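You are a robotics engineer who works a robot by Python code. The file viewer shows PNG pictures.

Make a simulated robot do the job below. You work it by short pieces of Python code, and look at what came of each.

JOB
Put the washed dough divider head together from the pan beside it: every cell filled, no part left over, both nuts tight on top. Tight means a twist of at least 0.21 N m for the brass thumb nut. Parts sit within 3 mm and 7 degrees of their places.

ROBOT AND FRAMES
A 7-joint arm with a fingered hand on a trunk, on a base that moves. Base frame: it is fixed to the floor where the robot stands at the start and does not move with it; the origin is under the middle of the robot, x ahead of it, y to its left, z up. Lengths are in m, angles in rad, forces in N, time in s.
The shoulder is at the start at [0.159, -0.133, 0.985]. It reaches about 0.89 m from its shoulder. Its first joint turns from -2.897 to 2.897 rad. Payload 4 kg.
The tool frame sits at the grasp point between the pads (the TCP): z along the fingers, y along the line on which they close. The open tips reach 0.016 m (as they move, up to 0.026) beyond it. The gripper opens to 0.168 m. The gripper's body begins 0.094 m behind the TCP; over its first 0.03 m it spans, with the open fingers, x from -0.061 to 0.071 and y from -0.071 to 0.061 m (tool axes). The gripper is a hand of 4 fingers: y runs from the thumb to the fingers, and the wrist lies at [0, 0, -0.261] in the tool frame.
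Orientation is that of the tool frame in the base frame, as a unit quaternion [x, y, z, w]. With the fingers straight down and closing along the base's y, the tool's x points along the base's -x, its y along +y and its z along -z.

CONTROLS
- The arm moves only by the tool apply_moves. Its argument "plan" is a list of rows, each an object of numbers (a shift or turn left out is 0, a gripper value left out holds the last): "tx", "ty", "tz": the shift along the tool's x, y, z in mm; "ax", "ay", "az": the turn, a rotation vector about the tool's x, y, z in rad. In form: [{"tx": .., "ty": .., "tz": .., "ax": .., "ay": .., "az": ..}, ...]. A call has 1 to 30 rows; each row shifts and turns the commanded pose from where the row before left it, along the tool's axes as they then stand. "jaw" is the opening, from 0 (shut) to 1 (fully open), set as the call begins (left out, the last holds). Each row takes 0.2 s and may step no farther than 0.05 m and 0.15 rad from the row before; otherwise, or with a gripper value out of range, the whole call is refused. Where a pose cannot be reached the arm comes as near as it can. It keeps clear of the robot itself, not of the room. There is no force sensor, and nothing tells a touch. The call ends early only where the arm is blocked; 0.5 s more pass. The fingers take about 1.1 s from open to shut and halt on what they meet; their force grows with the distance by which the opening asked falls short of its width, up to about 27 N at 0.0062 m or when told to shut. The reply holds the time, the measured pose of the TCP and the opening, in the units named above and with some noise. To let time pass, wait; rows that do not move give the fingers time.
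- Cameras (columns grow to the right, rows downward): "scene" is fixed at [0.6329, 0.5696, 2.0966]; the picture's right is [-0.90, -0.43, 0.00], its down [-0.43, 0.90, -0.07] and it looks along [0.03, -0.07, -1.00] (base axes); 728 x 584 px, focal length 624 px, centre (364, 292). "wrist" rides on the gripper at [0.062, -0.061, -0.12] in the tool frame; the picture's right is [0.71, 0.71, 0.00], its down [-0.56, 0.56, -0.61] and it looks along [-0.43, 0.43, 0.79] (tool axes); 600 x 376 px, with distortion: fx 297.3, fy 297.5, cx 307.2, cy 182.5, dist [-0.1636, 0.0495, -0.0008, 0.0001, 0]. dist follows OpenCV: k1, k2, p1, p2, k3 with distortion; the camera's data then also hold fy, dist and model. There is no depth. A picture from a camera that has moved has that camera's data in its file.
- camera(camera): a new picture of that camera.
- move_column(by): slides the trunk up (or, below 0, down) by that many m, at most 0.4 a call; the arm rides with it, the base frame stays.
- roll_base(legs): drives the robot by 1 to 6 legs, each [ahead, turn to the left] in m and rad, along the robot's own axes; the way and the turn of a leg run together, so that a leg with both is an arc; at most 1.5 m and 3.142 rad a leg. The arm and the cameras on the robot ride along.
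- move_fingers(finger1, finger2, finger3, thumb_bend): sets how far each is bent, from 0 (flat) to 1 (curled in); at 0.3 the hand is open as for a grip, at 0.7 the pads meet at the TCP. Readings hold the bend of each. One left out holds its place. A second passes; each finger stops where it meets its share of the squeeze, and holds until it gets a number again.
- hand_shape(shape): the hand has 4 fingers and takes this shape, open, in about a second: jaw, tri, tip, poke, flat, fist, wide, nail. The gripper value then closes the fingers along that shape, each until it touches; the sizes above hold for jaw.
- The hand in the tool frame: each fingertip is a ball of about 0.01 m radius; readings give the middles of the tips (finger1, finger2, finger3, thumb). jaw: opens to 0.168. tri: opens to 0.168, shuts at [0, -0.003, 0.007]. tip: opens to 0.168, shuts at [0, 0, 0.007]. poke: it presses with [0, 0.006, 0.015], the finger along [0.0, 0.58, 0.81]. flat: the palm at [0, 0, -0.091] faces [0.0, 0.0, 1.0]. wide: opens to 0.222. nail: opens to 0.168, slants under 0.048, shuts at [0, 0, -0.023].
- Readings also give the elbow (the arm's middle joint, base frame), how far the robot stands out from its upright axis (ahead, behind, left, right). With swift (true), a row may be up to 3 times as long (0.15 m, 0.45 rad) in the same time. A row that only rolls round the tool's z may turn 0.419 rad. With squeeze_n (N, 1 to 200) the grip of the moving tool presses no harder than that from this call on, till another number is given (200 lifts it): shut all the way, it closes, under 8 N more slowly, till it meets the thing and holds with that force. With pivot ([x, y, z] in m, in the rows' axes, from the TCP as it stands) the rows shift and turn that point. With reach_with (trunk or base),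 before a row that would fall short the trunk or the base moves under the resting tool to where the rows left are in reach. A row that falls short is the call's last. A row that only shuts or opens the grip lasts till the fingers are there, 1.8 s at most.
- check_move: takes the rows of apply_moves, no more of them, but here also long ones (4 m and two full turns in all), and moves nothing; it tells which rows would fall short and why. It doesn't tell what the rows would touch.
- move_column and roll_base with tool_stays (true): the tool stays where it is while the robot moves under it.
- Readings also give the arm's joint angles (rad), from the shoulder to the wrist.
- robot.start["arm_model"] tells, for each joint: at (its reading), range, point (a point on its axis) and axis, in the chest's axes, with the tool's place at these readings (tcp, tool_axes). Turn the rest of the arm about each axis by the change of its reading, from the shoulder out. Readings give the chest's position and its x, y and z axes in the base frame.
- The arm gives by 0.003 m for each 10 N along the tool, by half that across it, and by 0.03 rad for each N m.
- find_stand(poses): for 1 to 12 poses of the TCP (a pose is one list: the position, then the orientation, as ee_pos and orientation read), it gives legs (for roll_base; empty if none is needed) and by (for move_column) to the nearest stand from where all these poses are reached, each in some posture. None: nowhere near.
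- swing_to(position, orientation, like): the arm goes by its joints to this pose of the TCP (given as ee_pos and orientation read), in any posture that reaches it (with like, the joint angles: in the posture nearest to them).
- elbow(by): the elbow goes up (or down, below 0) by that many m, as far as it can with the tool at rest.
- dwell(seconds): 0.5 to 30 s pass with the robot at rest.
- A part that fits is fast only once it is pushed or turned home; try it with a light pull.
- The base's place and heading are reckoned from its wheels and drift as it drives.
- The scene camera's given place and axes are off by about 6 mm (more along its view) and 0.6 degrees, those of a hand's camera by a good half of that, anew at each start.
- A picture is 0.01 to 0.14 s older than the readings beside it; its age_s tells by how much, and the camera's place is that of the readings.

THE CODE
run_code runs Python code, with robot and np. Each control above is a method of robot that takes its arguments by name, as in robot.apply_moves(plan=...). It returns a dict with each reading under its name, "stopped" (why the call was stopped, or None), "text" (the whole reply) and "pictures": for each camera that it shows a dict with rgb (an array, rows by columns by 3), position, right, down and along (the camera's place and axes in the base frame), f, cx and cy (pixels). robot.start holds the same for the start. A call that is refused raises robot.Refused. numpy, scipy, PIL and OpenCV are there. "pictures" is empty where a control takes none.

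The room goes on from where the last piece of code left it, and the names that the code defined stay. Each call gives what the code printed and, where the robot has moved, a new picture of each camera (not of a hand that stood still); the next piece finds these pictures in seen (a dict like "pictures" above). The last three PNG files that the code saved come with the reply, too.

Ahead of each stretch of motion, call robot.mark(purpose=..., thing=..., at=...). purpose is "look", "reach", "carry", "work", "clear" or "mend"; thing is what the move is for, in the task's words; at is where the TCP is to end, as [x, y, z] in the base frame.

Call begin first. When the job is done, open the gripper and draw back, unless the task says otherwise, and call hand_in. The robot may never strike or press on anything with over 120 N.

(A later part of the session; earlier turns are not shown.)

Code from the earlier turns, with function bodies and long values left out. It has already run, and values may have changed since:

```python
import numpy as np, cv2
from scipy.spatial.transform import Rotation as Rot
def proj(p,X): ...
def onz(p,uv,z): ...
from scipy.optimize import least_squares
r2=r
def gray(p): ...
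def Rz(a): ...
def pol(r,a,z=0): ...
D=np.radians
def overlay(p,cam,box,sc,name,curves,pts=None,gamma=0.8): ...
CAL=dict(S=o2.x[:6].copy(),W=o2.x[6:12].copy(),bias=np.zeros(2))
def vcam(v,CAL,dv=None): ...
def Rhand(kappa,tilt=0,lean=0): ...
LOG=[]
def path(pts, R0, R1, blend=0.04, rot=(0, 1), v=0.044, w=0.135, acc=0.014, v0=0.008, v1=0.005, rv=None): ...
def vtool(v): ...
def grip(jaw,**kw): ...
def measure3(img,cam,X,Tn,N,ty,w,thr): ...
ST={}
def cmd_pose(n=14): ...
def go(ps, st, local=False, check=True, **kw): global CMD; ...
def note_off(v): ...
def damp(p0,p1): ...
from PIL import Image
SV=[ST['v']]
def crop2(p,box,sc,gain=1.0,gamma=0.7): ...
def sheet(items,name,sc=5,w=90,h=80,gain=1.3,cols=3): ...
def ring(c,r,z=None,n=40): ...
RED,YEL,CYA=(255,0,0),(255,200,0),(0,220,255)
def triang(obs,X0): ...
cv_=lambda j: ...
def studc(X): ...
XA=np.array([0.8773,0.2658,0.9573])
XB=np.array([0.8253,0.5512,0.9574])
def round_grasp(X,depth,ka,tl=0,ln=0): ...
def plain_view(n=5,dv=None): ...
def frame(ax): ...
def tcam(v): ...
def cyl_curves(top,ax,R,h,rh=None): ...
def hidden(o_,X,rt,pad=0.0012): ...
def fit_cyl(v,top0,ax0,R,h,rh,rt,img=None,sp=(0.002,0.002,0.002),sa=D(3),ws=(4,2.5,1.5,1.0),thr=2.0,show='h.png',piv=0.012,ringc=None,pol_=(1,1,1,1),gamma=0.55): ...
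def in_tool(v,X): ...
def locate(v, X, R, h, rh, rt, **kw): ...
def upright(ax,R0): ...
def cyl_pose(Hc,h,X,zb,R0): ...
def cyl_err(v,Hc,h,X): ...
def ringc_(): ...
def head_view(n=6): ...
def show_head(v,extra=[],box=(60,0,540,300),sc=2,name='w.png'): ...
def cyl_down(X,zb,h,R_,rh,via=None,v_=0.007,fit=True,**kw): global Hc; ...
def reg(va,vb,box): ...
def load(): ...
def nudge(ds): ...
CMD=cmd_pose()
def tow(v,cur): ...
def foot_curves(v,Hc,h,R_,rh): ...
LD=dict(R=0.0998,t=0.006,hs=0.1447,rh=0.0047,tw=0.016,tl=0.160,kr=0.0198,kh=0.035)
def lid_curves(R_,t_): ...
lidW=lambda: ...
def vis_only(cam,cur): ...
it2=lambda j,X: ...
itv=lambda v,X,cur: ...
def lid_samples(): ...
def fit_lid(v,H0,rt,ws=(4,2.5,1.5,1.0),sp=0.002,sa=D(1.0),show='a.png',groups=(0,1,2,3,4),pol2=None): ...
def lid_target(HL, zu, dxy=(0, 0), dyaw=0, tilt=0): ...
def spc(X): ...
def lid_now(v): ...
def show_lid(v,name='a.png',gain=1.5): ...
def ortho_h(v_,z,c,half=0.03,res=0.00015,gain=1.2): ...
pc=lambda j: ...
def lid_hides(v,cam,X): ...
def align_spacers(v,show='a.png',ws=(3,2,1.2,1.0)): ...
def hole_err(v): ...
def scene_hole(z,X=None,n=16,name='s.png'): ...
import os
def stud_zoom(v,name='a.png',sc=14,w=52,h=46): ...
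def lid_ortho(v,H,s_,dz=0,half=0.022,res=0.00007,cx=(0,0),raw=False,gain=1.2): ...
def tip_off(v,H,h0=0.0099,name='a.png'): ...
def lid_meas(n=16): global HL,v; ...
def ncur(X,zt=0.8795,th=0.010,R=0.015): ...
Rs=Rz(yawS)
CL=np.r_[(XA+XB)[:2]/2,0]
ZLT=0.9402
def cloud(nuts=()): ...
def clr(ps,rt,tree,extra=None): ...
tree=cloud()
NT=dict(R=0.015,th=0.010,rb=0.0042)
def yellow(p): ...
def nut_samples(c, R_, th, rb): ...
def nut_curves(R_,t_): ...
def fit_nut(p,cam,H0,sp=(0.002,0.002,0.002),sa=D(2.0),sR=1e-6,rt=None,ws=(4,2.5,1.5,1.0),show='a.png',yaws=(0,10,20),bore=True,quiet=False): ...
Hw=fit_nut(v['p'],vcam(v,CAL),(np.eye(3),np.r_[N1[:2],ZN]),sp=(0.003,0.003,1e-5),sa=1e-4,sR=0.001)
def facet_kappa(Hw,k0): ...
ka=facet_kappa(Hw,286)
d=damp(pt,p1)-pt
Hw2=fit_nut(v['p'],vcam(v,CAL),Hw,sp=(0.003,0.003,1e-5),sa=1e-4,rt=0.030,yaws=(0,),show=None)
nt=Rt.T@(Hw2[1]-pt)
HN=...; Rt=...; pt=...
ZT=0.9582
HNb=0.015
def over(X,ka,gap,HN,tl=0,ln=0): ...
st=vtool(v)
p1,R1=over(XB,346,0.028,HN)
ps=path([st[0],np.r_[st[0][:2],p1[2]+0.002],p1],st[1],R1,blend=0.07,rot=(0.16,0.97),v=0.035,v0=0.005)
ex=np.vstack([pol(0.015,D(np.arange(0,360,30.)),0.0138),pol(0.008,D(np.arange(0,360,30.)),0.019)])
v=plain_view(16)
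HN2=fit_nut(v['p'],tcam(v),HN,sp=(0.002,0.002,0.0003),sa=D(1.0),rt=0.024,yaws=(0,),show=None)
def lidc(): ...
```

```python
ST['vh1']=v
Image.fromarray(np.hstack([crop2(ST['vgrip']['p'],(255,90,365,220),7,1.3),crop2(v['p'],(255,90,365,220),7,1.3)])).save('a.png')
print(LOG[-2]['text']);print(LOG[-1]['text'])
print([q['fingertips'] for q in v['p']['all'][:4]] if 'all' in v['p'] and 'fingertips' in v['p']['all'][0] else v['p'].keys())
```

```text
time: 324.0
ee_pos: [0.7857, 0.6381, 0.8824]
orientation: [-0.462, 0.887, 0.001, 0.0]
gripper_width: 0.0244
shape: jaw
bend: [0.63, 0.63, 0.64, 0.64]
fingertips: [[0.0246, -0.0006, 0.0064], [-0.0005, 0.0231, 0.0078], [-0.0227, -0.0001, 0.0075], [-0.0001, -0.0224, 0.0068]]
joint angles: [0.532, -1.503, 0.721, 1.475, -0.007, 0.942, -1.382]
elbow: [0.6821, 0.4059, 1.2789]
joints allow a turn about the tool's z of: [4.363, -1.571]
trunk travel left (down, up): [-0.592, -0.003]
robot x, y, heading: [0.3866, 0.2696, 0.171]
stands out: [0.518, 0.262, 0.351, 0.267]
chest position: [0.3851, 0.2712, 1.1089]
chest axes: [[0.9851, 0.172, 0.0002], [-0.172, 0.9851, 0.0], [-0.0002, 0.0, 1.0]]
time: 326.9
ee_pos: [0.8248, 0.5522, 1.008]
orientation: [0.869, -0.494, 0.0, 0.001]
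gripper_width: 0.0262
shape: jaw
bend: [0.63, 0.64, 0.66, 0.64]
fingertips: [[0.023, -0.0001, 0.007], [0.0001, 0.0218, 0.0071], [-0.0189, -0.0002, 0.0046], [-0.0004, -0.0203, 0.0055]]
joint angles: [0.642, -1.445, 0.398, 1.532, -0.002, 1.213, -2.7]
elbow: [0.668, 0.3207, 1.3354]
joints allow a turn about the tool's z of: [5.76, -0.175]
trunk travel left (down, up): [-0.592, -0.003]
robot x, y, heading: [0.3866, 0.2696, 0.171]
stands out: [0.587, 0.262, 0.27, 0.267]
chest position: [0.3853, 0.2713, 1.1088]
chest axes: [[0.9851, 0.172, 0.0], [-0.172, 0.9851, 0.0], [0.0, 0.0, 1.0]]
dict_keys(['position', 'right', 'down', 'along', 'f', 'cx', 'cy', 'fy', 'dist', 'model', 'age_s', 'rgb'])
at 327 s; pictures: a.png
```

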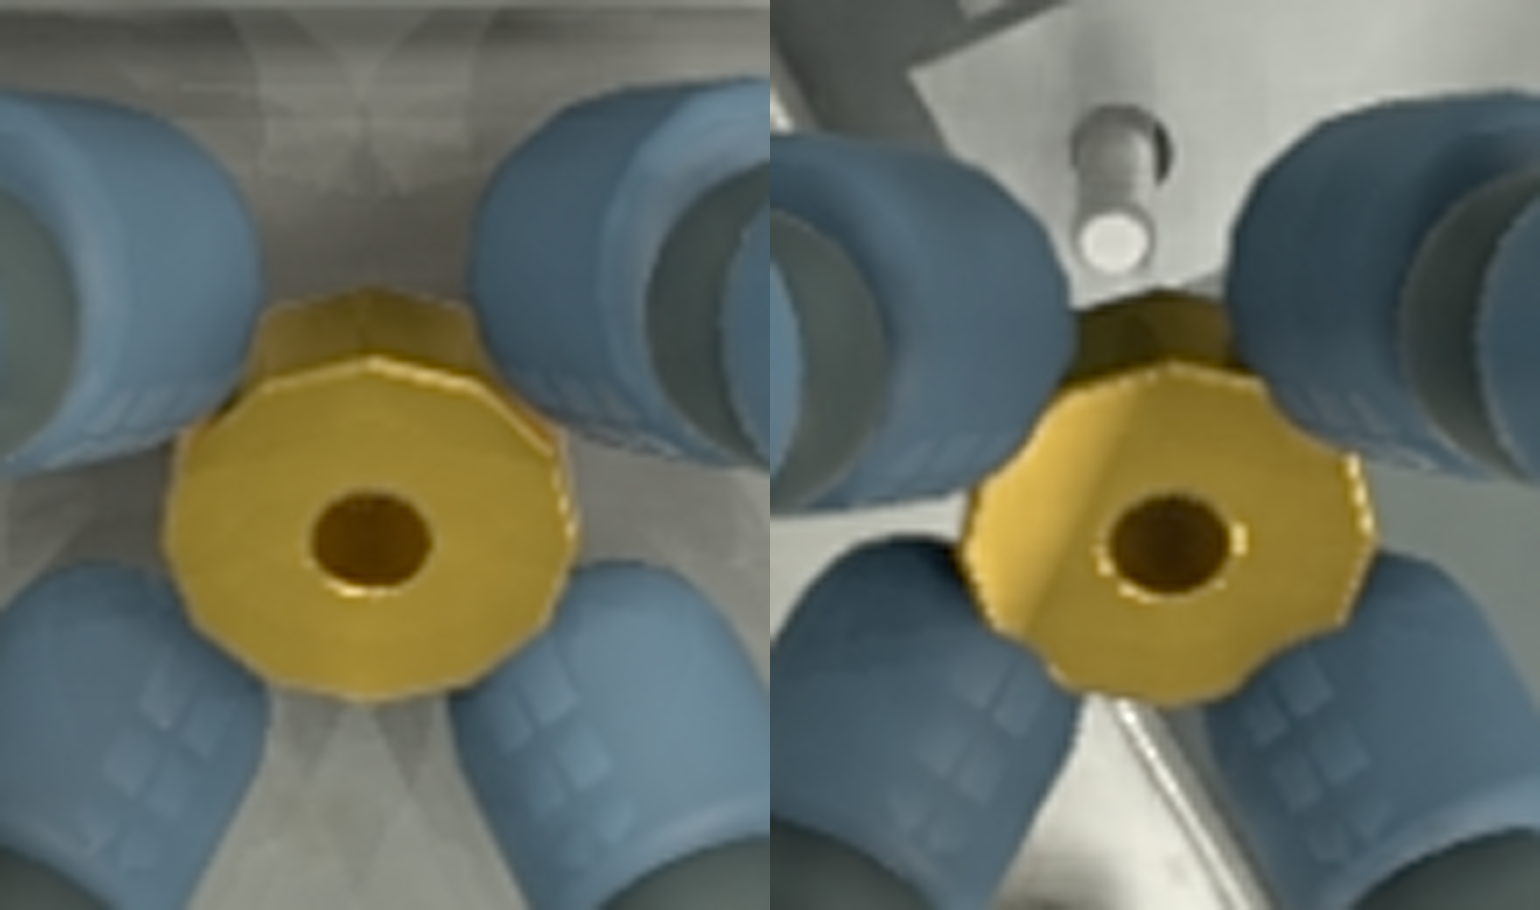

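```python
def lid_feats(o_):
    # edges of the seated lid in the base frame: X, tangent, outward normal, sigma
    c=Rs.T@(o_-np.r_[CL[:2],ZLT]);L=[]
    aa=D(np.arange(0,360,3.));aa=aa[np.abs(np.cos(aa))*LD['R']>0.020];P=pol(LD['R'],aa,0);N=pol(1+0*aa,aa);k=((c-P)*N).sum(1)<0.004
    L.append((P[k],pol(1+0*aa,aa+D(90))[k],N[k],np.full(k.sum(),0.3)))
    for s_ in (-1,1):
        y=s_*np.arange(0.102,0.1581,0.002)
        for sx in (-1,1):
            near=(c[0]-sx*LD['tw'])*sx>0
            L.append((np.c_[0*y+sx*LD['tw'],y,0*y],np.tile([0,1.,0],(len(y),1)),np.tile([sx,0,0.],(len(y),1)),np.full(len(y),0.7 if near else 0.3)))
        x=np.arange(-0.014,0.0141,0.002);near=(c[1]-s_*LD['tl'])*s_>0
        L.append((np.c_[x,0*x+s_*LD['tl'],0*x],np.tile([1.,0,0],(len(x),1)),np.tile([0,s_,0.],(len(x),1)),np.full(len(x),0.7 if near else 0.3)))
    aa=D(np.arange(0,360,8.));P=pol(LD['kr'],aa,LD['kh']);N=pol(1+0*aa,aa);k=((c-P)*N).sum(1)<-0.005
    L.append((P[k],pol(1+0*aa,aa+D(90))[k],N[k],np.full(k.sum(),0.6)))
    P=pol(LD['kr'],aa,0);k=((c-P)*N).sum(1)>0.01
    L.append((P[k],pol(1+0*aa,aa+D(90))[k],N[k],np.full(k.sum(),0.6)))
    P,Tn,N,sg=[np.concatenate(z) for z in zip(*L)];return P@Rs.T+np.r_[CL[:2],ZLT],Tn@Rs.T,N@Rs.T,sg
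def hand_hides(v,X,rt,Hn=None):
    pt,Rt=vtool(v);Xt=(X-pt)@Rt;cam=tcam(v);o_=cam['position'];h=hidden(o_,Xt,rt,0.0035);u=proj(cam,Xt)
    h|=(u[:,1]>275)|(u[:,1]<4)|(u[:,0]<4)|(u[:,0]>596);d=Xt-o_;h|=(d@cam['along'])/np.linalg.norm(d,axis=1)<0.55
    if Hn is not None:
        for dz in (0,0.005,0.010):
            z=Hn[1][2]+dz;q=o_+d*((z-o_[2])/d[:,2])[:,None];h|=np.linalg.norm(q[:,:2]-Hn[1][:2],axis=1)<0.0165
    return h
def align_lid(v,rt,Hn=None,ws=(6,4,2.5,1.5,1.0),show='a.png',extra=[],box=(0,0,600,300),sc=2.5):
    img=gray(v['p'])
    for w in ws:
        cam=vcam(v,CAL);X,Tn,N,sg=lid_feats(cam['position']);k=~hand_hides(v,X,rt,Hn);X,Tn,N,sg=[z[k] for z in (X,Tn,N,sg)]
        m0,n,ok0=measure3(img,cam,X,Tn,N,-1,w,2.5);m1,n,ok1=measure3(img,cam,X,Tn,N,1,w,2.5);u=proj(cam,X)
        # the lid's top is lighter than what lies beyond it, but for the knob's foot
        foot=(np.linalg.norm(X[:,:2]-CL[:2],axis=1)<0.03)&(X[:,2]<ZLT+0.01);use1=foot|~ok0
        m=np.where(use1[:,None],m1,m0);ok=np.where(foot,ok1,ok0|(ok1&(w<2)));X,m,n,sg=X[ok],m[ok],n[ok],sg[ok]*max(1,w/1.3)
        e_=lambda d:((proj(vcam(v,CAL,d),X)-m)*n).sum(1)
        def f(d): e=e_(d)/sg;return np.r_[np.sign(e)*np.sqrt(np.log1p(e*e))*0.7,d[:3]/0.002,d[3:]/[0.002,0.002,0.005]]
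        o_=least_squares(f,v['dv'],x_scale=1e-3);v['dv']=o_.x
    sd=np.sqrt(np.diag(np.linalg.inv(o_.jac.T@o_.jac)));print('n',len(m),'mad %.2f'%np.median(np.abs(e_(v['dv']))),'dv',(v['dv']*1e3).round(1),'sd',(sd*1e3).round(2))
    if show: overlay(v['p'],vcam(v,CAL),box,sc,show,vis_only(vcam(v,CAL),[lidc()[0]]+extra),m)
def fit_ring(img,cam,c,r,ty,ws=(3,2,1.2),thr=3.0,aa=D(np.arange(0,360,15.))):
    c=np.array(c,float)
    for w in ws:
        m,n_,ok=measure3(img,cam,pol(r,aa,0)+c,pol(1+0*aa,aa+D(90)),pol(1+0*aa,aa),ty,w,thr)
        o_=least_squares(lambda y:np.r_[((proj(cam,pol(y[2],aa[ok],0)+np.r_[y[:2],c[2]])-m[ok])*n_[ok]).sum(1),(y[2]-r)/0.0002],np.r_[c[:2],r],loss='soft_l1',f_scale=0.2,x_scale=1e-3);c[:2]=o_.x[:2]
    return c,o_.x[2],ok.sum(),np.median(abs(o_.fun))
def bore_fit(v,c0):
    c,r,n,e=fit_ring(gray(v['p']),tcam(v),c0,NT['rb'],1);print('bore',(c*1e3).round(2),'r %.2f'%(r*1e3),n,'%.2f'%e);return c
HN=(HN[0],bore_fit(v,HN2[1]))
align_lid(v,0.022,HN)
cam=vcam(v,CAL);X0=onz(cam,np.array([[304.0,124.6]]),ZT);X0=np.ravel(X0)
tip,r_,n_,e_=fit_ring(gray(v['p']),cam,X0,0.0030,-1,ws=(1.2,1.0));print(tip,r_,n_,e_,(Rs.T@(tip-np.r_[XB[:2],ZT])*1e3).round(2))
def nut_err(v,tip):
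    pt,Rt=vtool(v);b=pt+Rt@(HN[1]+[0,0,HNb]);e=b-tip;print('nut bottom - tip (x,y,z) mm',(e*1e3).round(2),'tilt deg',np.degrees(Rt[:2,2]).round(2));return e
e=nut_err(v,tip)
sheet([itv(v,tip,[(ring(tip,0.003,ZT),RED),(ring(tip,0.004,ZLT),CYA),(ring(tip,0.004,ZT-0.001),CYA)])],'b.png',sc=16,w=50,h=50,cols=1)
```

```text
bore [2.02 1.93 3.84] r 4.37 24 0.08
n 79 mad 0.14 dv [-2.  -1.8  0.6  1.5 -0.4  5.1] sd [0.33 0.45 0.28 1.69 1.6  1.63]
[0.8248 0.5516 0.9582] 0.0028486866238242995 24 0.07961942254460286 [-0.41  0.49  0.  ]
nut bottom - tip (x,y,z) mm [-1.8  -4.49 31.76] tilt deg [-0.02  0.03]
at 327 s; pictures: a.png, b.png
```

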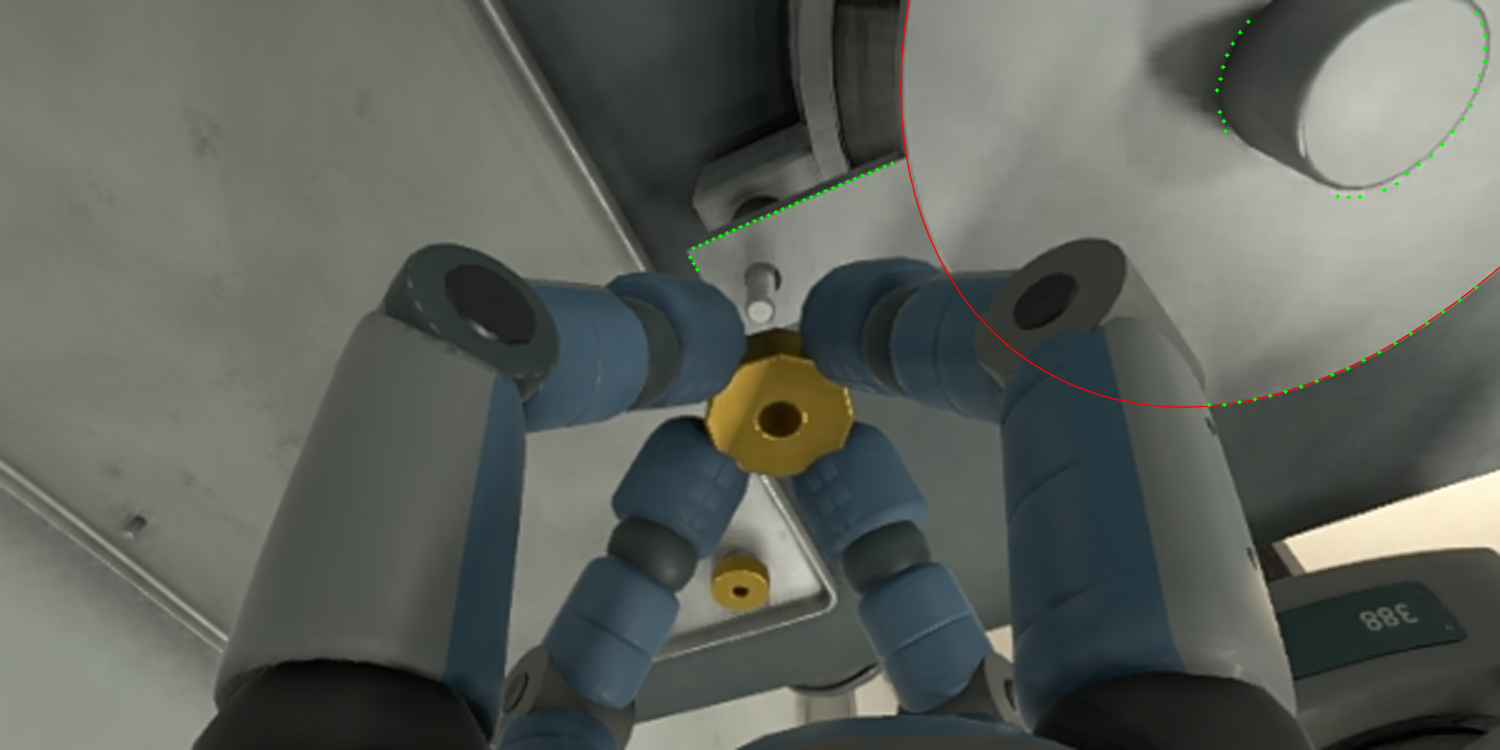

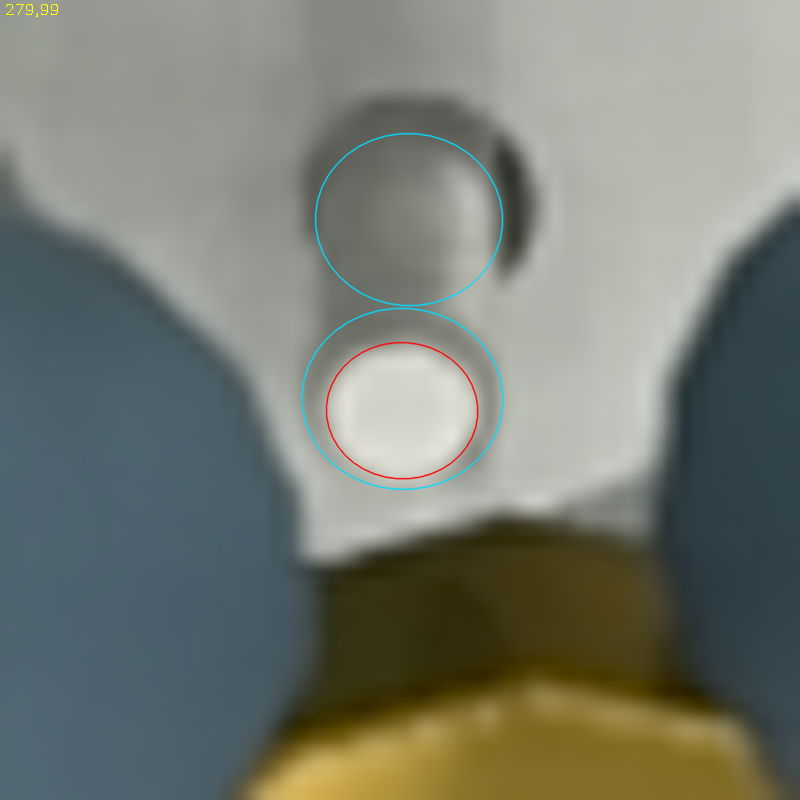

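```python
TB=tip.copy()
def Rn_tool(yaw): return np.diag([1.,-1,-1])@Rz(D(yaw))
def nut_show(vs,Hs,name='a.png',sc=10):
    ims=[]
    for vv_,H_ in zip(vs,Hs):
        cam=tcam(vv_);u=proj(cam,H_[1])[0];x0,y0=int(u[0])-40,int(u[1])-45
        g=gray(vv_['p']);p_=dict(rgb=np.repeat(g[...,None],3,2)*1.6)
        overlay(p_,cam,(x0,y0,x0+80,y0+80),sc,'t.png',nut_curves(*H_),gamma=0.7);ims.append(np.array(Image.open('t.png')))
    os.remove('t.png');Image.fromarray(np.hstack(ims)).save(name)
bg=bore_fit(ST['vgrip'],np.array([0.0008,0.0002,0.0037]))
NT['R']=0.01505
nut_show([ST['vgrip'],v],[(Rn_tool(45),bg),(Rn_tool(45),HN[1])])
```

```text
bore [0.88 0.15 3.7 ] r 4.25 24 0.10
at 327 s; pictures: a.png
```

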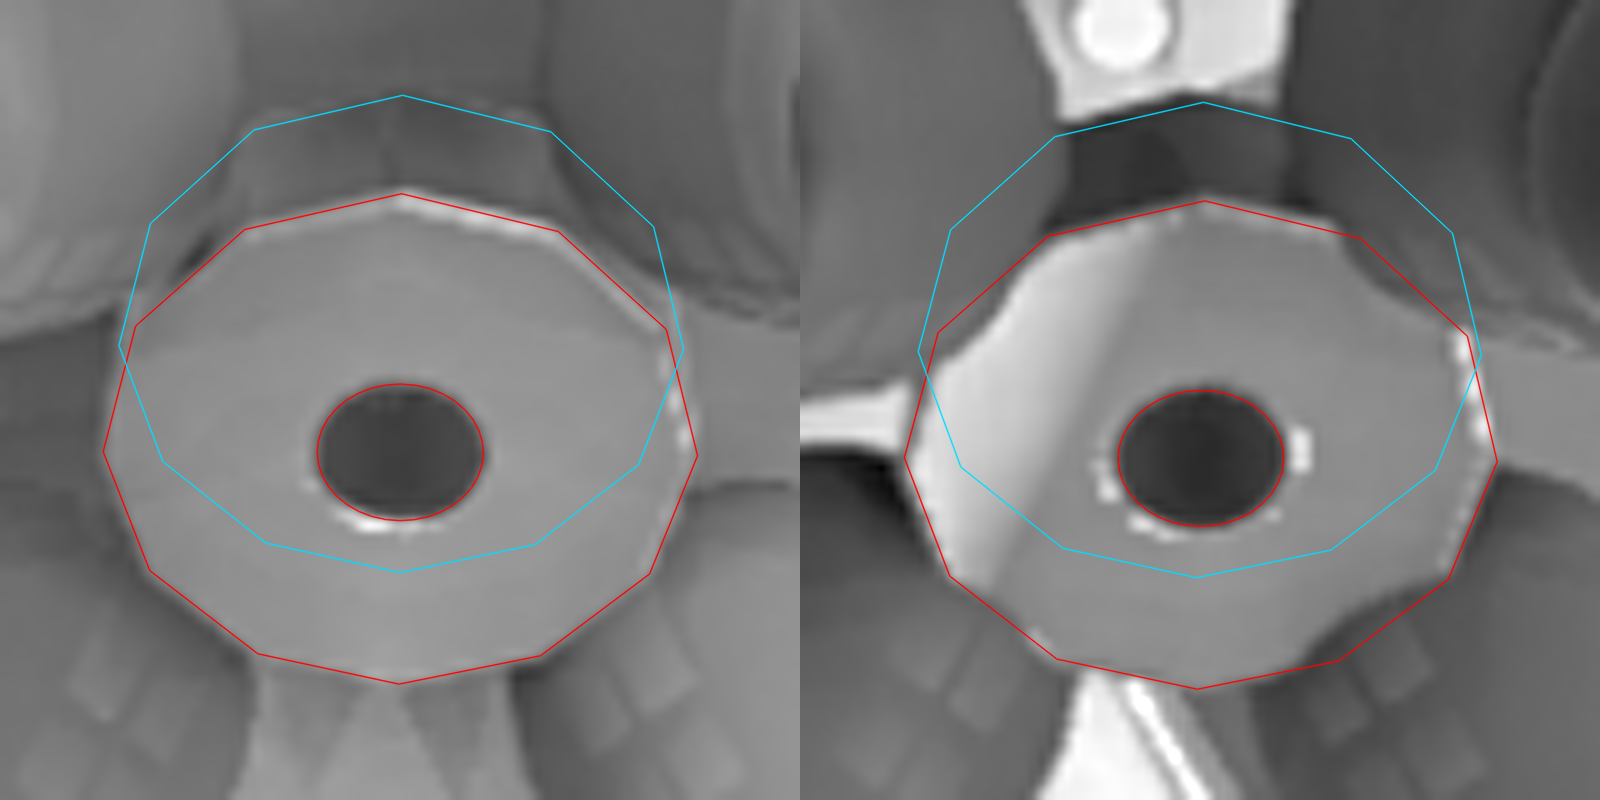

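```python
st=vtool(v);note_off(v);p1,R1=over(TB,346,0.003,HN);R1=st[1];p1=np.r_[TB[:2],ZT+0.003+HNb]-R1@HN[1]
ps=path([st[0],np.r_[p1[:2],p1[2]+0.014],p1],st[1],R1,blend=0.01,v=0.012,v1=0.002,acc=0.004)
go(ps,st,local=True);print(load(),LOG[-1]['fingertips'])
v=plain_view(16,dv=v['dv']);HN=(HN[0],bore_fit(v,HN[1]))
align_lid(v,0.022,HN,extra=[(ring(TB,0.004,ZLT),CYA)]);e=nut_err(v,TB)
```

```text
act-cmd [ 0.3 -3.3  2.9] [-0.4  1.1  1.2]
rows 4 t 328.2 stopped None ee-cmd [-0.2 -0.8  1.9] w 0.0263 q [0.681, -1.492, 0.471, 1.527, 0.002, 1.147, -2.697] chest z 1.1088 
[0. 0.] [[0.023, -0.0001, 0.007], [0.0006, 0.0219, 0.0059], [-0.0189, -0.0002, 0.0046], [-0.0001, -0.0195, 0.0068]]
bore [1.59 1.31 3.84] r 4.41 24 0.08
n 56 mad 0.09 dv [-2.7 -1.1 -0.4  0.1 -0.5 -0.8] sd [0.28 0.52 0.62 1.79 1.84 1.95]
nut bottom - tip (x,y,z) mm [-0.67  1.96  1.72] tilt deg [ 0.09 -0.12]
at 328 s; pictures: scene, wrist, a.png
```

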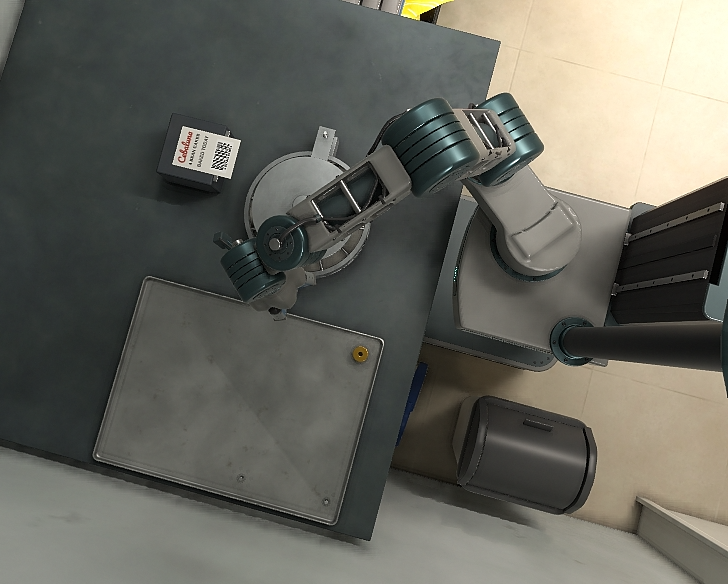

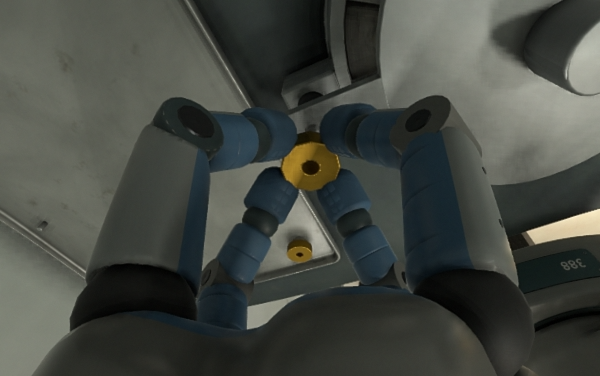

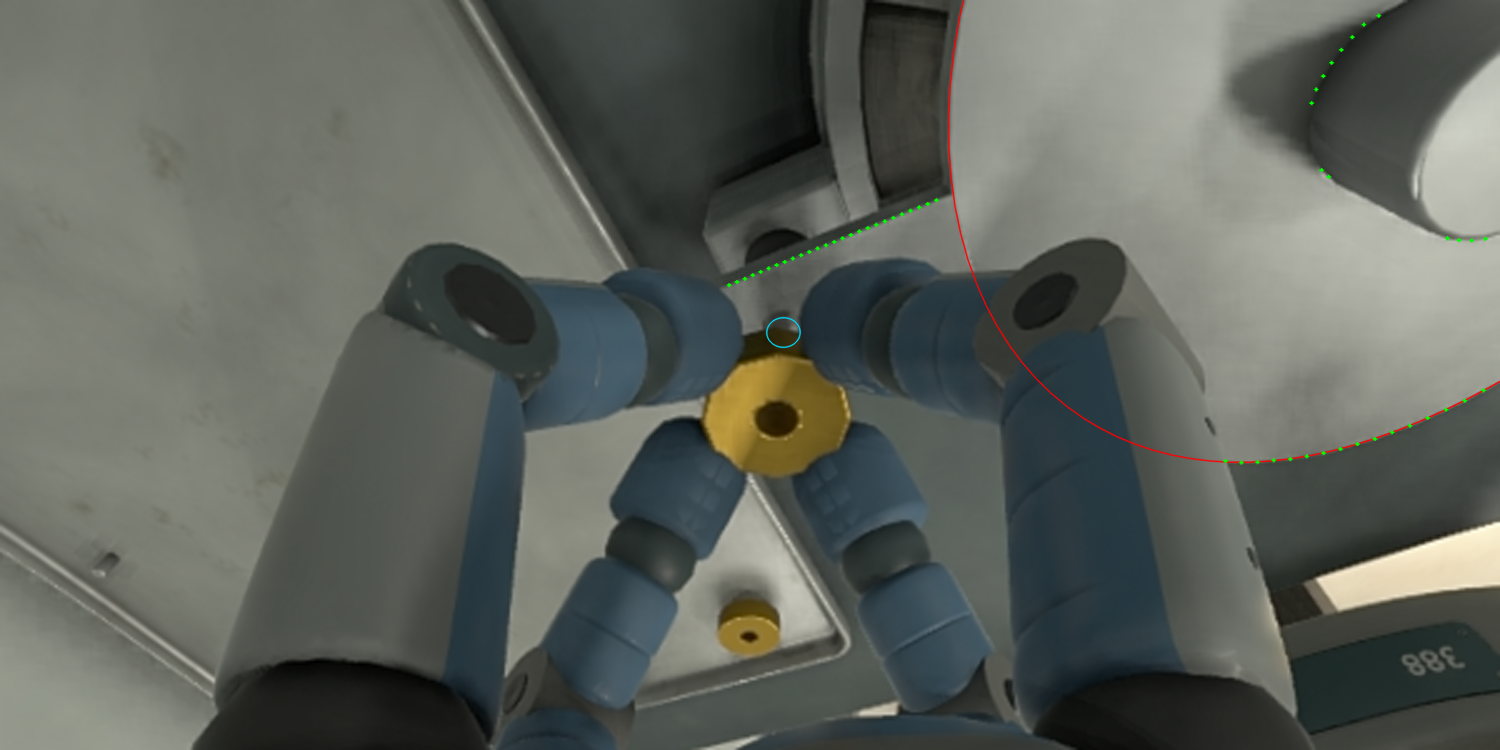

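```python
_lf=lid_feats
def lid_feats(o_):
    X,Tn,N,sg=_lf(o_);c=Rs.T@(o_-np.r_[CL[:2],ZLT])
    aa=D(np.arange(0,360,2.));aa=aa[np.abs(np.cos(aa))*LD['R']>0.020];P=pol(LD['R'],aa,0);N2=pol(1+0*aa,aa);k=((c-P)*N2).sum(1)>=0.004
    top=X[:,2]>ZLT+0.01;sg=np.where(top,2.0,sg)
    return np.vstack([X,P[k]@Rs.T+np.r_[CL[:2],ZLT]]),np.vstack([Tn,pol(1+0*aa,aa+D(90))[k]@Rs.T]),np.vstack([N,N2[k]@Rs.T]),np.r_[sg,np.full(k.sum(),0.5)]
v1_=ST['vh1'];align_lid(v1_,0.022,HN,ws=(2.5,1.5,1.0),show=None)
TB,r_,n_,e_=fit_ring(gray(v1_['p']),vcam(v1_,CAL),TB,0.0030,-1,ws=(1.2,1.0));print(TB)
align_lid(v,0.022,HN,ws=(2.5,1.5,1.0),show='b.png');e=nut_err(v,TB)
def nut_zoom(v,tip,name='a.png'):
    pt,Rt=vtool(v);c=pt+Rt@HN[1]
    sheet([itv(v,c-[0,0,0.018],[(ring(tip,0.004,ZLT),CYA),(ring(c,0.004,ZLT),YEL),(ring(c,0.0042,c[2]),RED)])],name,sc=12,w=70,h=80,cols=1,gain=1.8)
nut_zoom(v,TB)
```

```text
n 85 mad 0.10 dv [-2.2 -1.4 -0.   0.2 -0.4  3.3] sd [0.38 0.38 0.4  1.61 1.79 2.  ]
[0.8249 0.5518 0.9582]
n 66 mad 0.08 dv [-2.6 -0.8 -0.1  0.2 -0.5  0.6] sd [0.3  0.32 0.51 1.81 1.77 1.71]
nut bottom - tip (x,y,z) mm [-0.68  1.93  2.  ] tilt deg [ 0.1  -0.12]
at 328 s; pictures: b.png, a.png
```

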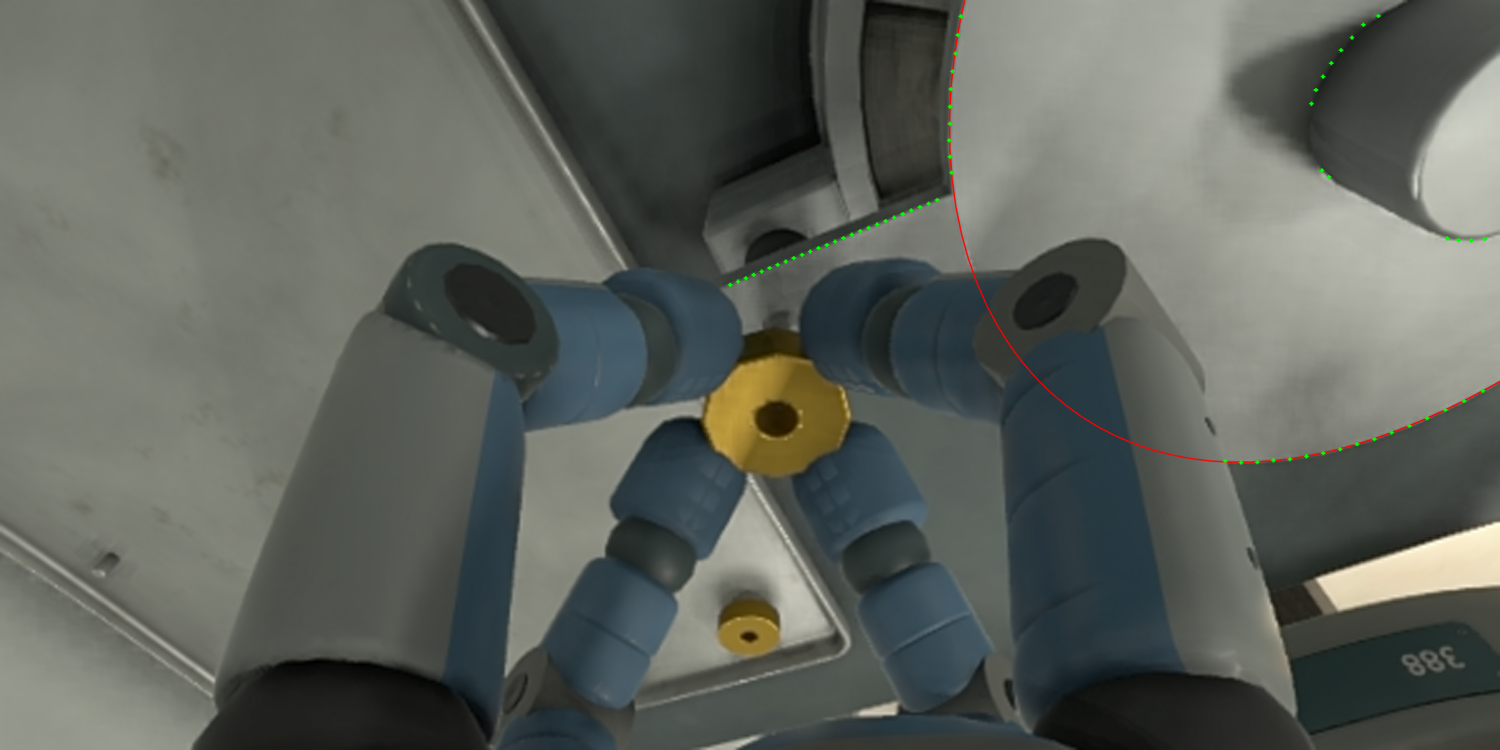

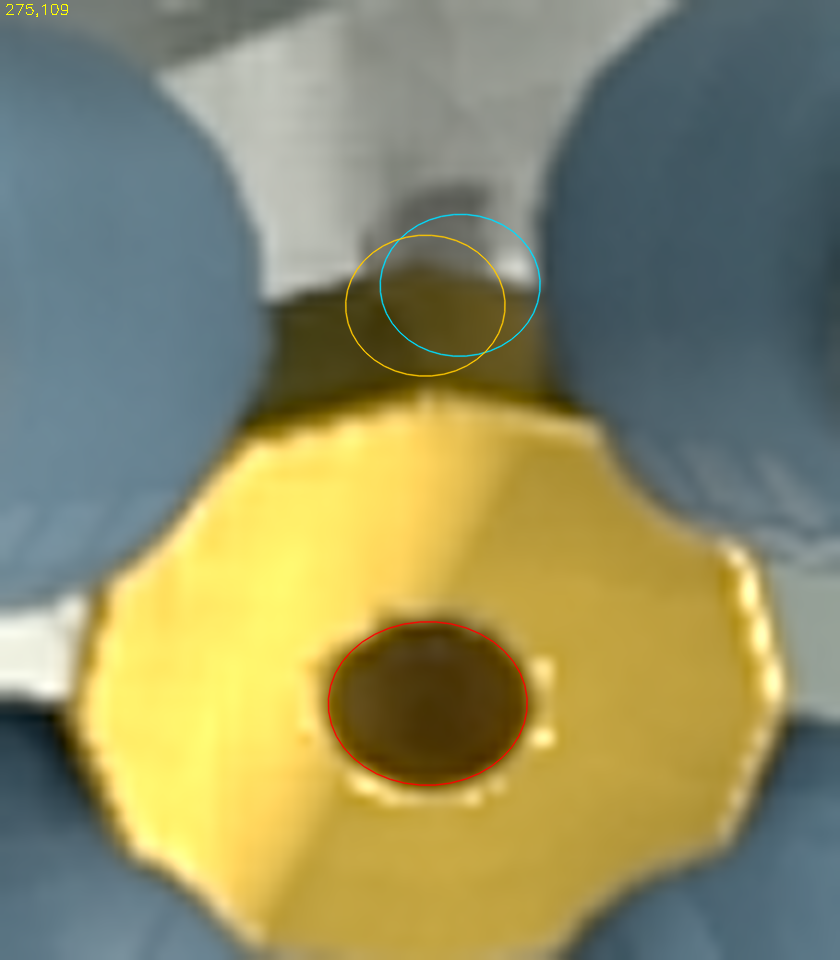

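```python
nudge([(0.4,-1.0,0),(0.55,-1.5,-0.6),(0.55,-1.5,-2.2),(0.55,-1.5,-3.8),(0.55,-1.5,-5.0)]);print(load(),LOG[-1]['fingertips'])
def nut_meas(tip,n=16,rt=0.022):
    global v,HN
    v=plain_view(n,dv=v['dv']);HN=(HN[0],bore_fit(v,HN[1]))
    align_lid(v,rt,HN,ws=(4,2.5,1.5,1.0),show=None);e=nut_err(v,tip);nut_zoom(v,tip);return e
e=nut_meas(TB)
```

```text
rows 5 t 329.7 stopped None ee-cmd [-0.3  0.1 -0.1] w 0.0256 q [0.686, -1.496, 0.478, 1.539, 0.002, 1.126, -2.697] chest z 1.1088 
[0.     0.0001] [[0.023, -0.0001, 0.007], [-0.0007, 0.0207, 0.0064], [-0.0189, -0.0002, 0.0046], [-0.0001, -0.0195, 0.0068]]
bore [1.76 1.23 3.84] r 4.44 22 0.12
n 60 mad 0.12 dv [-3.  -1.4 -0.2  0.5 -0.8  1.2] sd [0.29 0.32 0.48 1.82 1.79 1.72]
nut bottom - tip (x,y,z) mm [-0.76  0.46 -4.87] tilt deg [-0.01 -0.12]
at 330 s; pictures: scene, wrist, a.png
```

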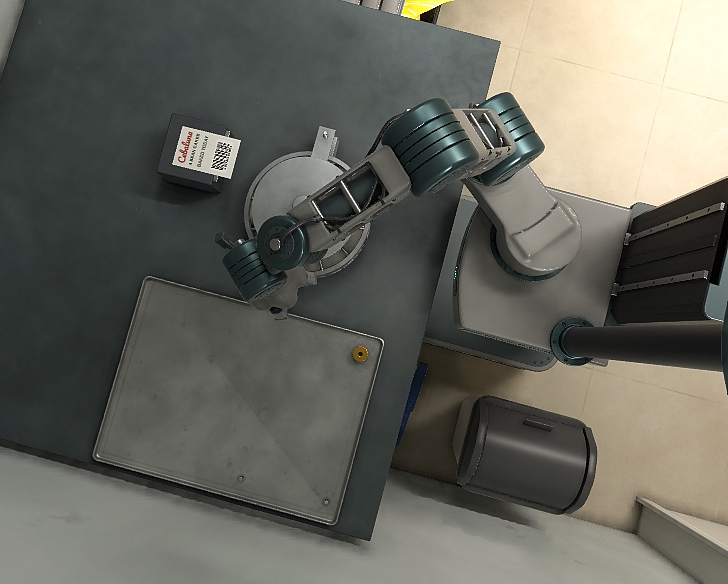

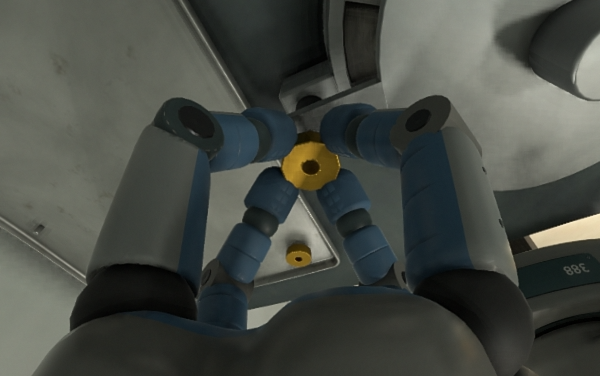

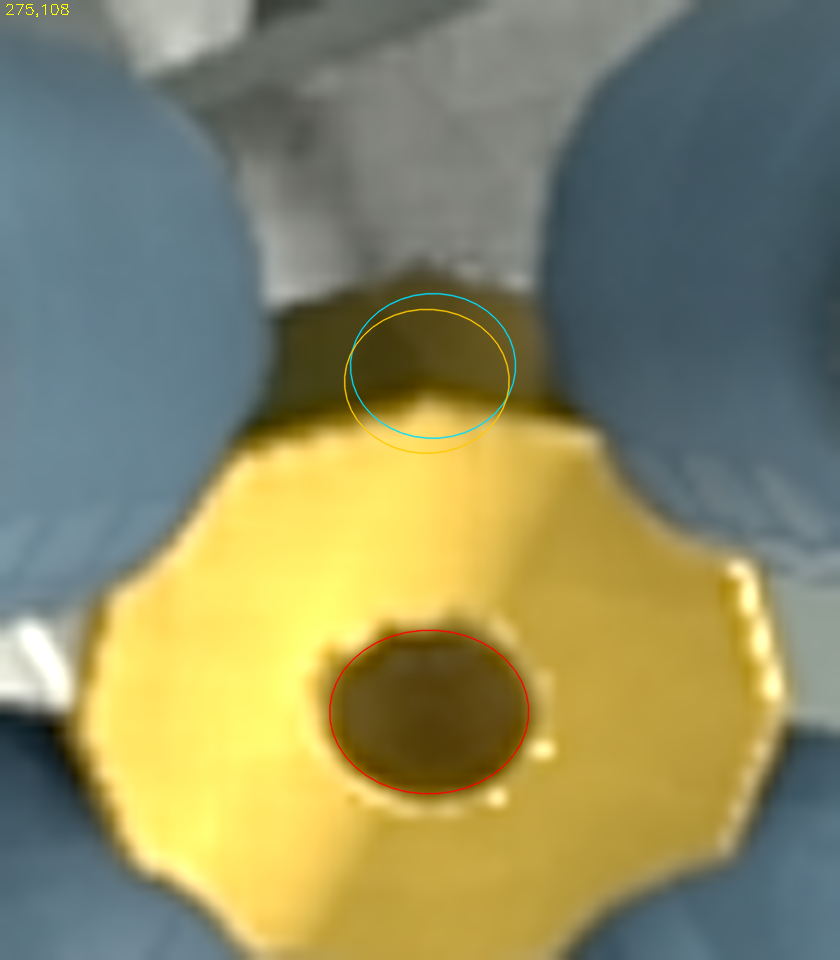

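```python
nudge([(0.2,-0.1,-2.5),(0.4,-0.2,-5.5),(0.4,-0.2,-8.2),(0.4,-0.2,-10.2),(0.4,-0.2,-11.3)]);print(load(),LOG[-1]['fingertips'])
e=nut_meas(TB)
```

```text
rows 5 t 331.2 stopped None ee-cmd [-0.5 -0.7  2.7] w 0.0258 q [0.686, -1.497, 0.494, 1.55, 0.002, 1.101, -2.7] chest z 1.109 
[-0.0006 -0.0001] [[0.0225, -0.0001, 0.0061], [0.0003, 0.0217, 0.0055], [-0.0194, 0.0001, 0.006], [-0.0001, -0.0195, 0.0068]]
bore [1.47 1.56 3.84] r 4.59 17 0.22
n 59 mad 0.17 dv [-3.1 -0.5 -0.1  0.5 -0.5  0.9] sd [0.27 0.3  0.45 1.81 1.7  1.67]
nut bottom - tip (x,y,z) mm [ -1.47   0.53 -13.88] tilt deg [ 0.04 -0.18]
at 331 s; pictures: scene, wrist, a.png
```

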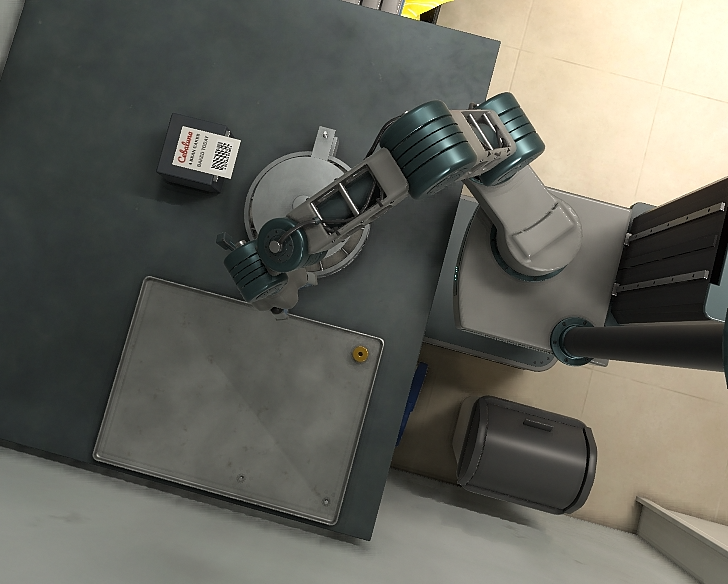

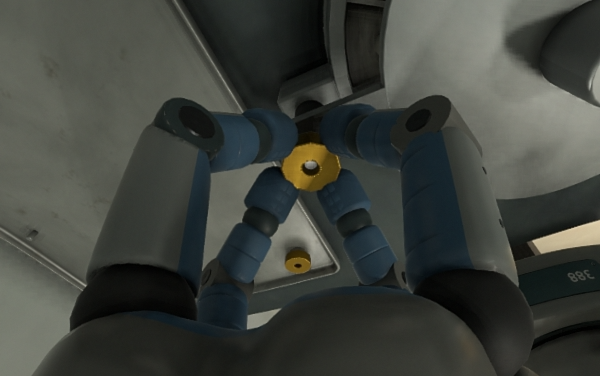

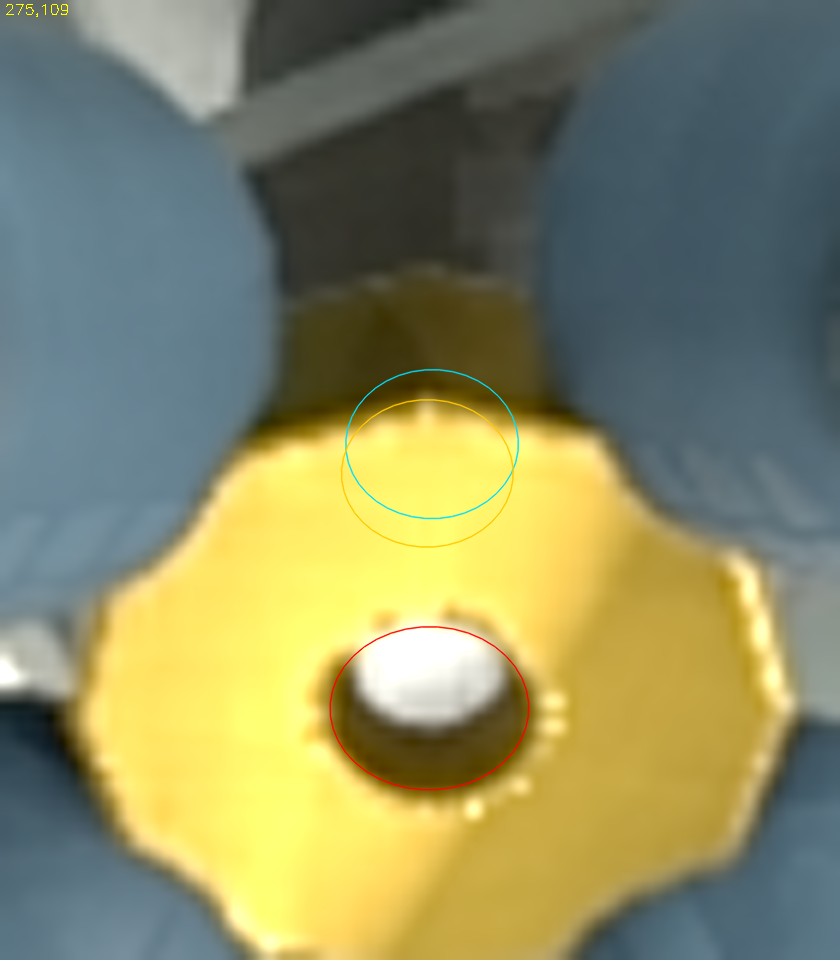

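```python
ST['vn0']=v;SV.append(v)
def roll_rows(tot,vmax=0.36,ein=(0.35,0.7),eout=(0.7,0.35)):
    n=max(0,int(np.ceil(abs(tot)/vmax-sum(ein)-sum(eout))));w=np.r_[ein,np.ones(n),eout];return w/w.sum()*tot
def roll(tot,b=(0,0),lead=0,**kw):
    global CMD
    b=np.r_[b[:2],0.];k2={k:kw.pop(k) for k in ('vmax','ein','eout') if k in kw};a=roll_rows(tot,**k2);rows=[dict(az=0.0)]*lead+[dict(az=float(x)) for x in a]
    if np.any(b): kw['pivot']=[float(x) for x in b]
    r_=robot.apply_moves(plan=rows,**kw);LOG.append(r_);p0,R0=CMD;R1=R0@Rz(tot);CMD=(p0+R0@b-R1@b,R1)
    ex={k:r_[k] for k in r_ if k not in r2 and not k.startswith('joints allow')}
    Rm=Rot.from_quat(r_['orientation']).as_matrix()
    print('rows',len(rows),'t',r_['time'],'stopped',r_['stopped'],'ee-cmd',((r_['ee_pos']-CMD[0])*1e3).round(1),'rot',(Rot.from_matrix(CMD[1].T@Rm).as_rotvec()*1e3).round(1),'w',r_['gripper_width'],'q',r_['joint angles'],'load',load(),'tips',r_['fingertips'],ex or '')
    if r_['stopped'] or ex: CMD=cmd_pose()
    return r_
robot.mark(purpose='work',thing='brass thumb nut',at=[0.825,0.552,0.962])
q7=LOG[-1]['joint angles'][6];roll(2.98-q7,b=HN[1])
v=plain_view(16);HN=(HN[0],bore_fit(v,HN[1]));align_lid(v,0.022,HN,show='b.png');e=nut_err(v,TB);nut_zoom(v,TB)
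```

```text
rows 18 t 335.3 stopped None ee-cmd [-1.7 -0.8  1.2] rot [-6.5  2.9  3.1] w 0.0254 q [0.648, -1.461, 0.466, 1.595, 0.007, 1.084, 2.978] load [-0.0003 -0.0001] tips [[0.0225, -0.0001, 0.0061], [-0.0001, 0.0216, 0.0054], [-0.0194, 0.0001, 0.006], [-0.0001, -0.0195, 0.0068]] 
bore [1.11 1.7  3.84] r 4.49 19 0.14
n 73 mad 0.13 dv [-1.4 -1.1  0.4  0.8 -0.2  1.8] sd [0.42 0.24 0.54 1.58 1.88 2.04]
nut bottom - tip (x,y,z) mm [ -1.64  -0.08 -14.76] tilt deg [ 0.12 -0.24]
at 335 s; pictures: scene, wrist, b.png, a.png
```

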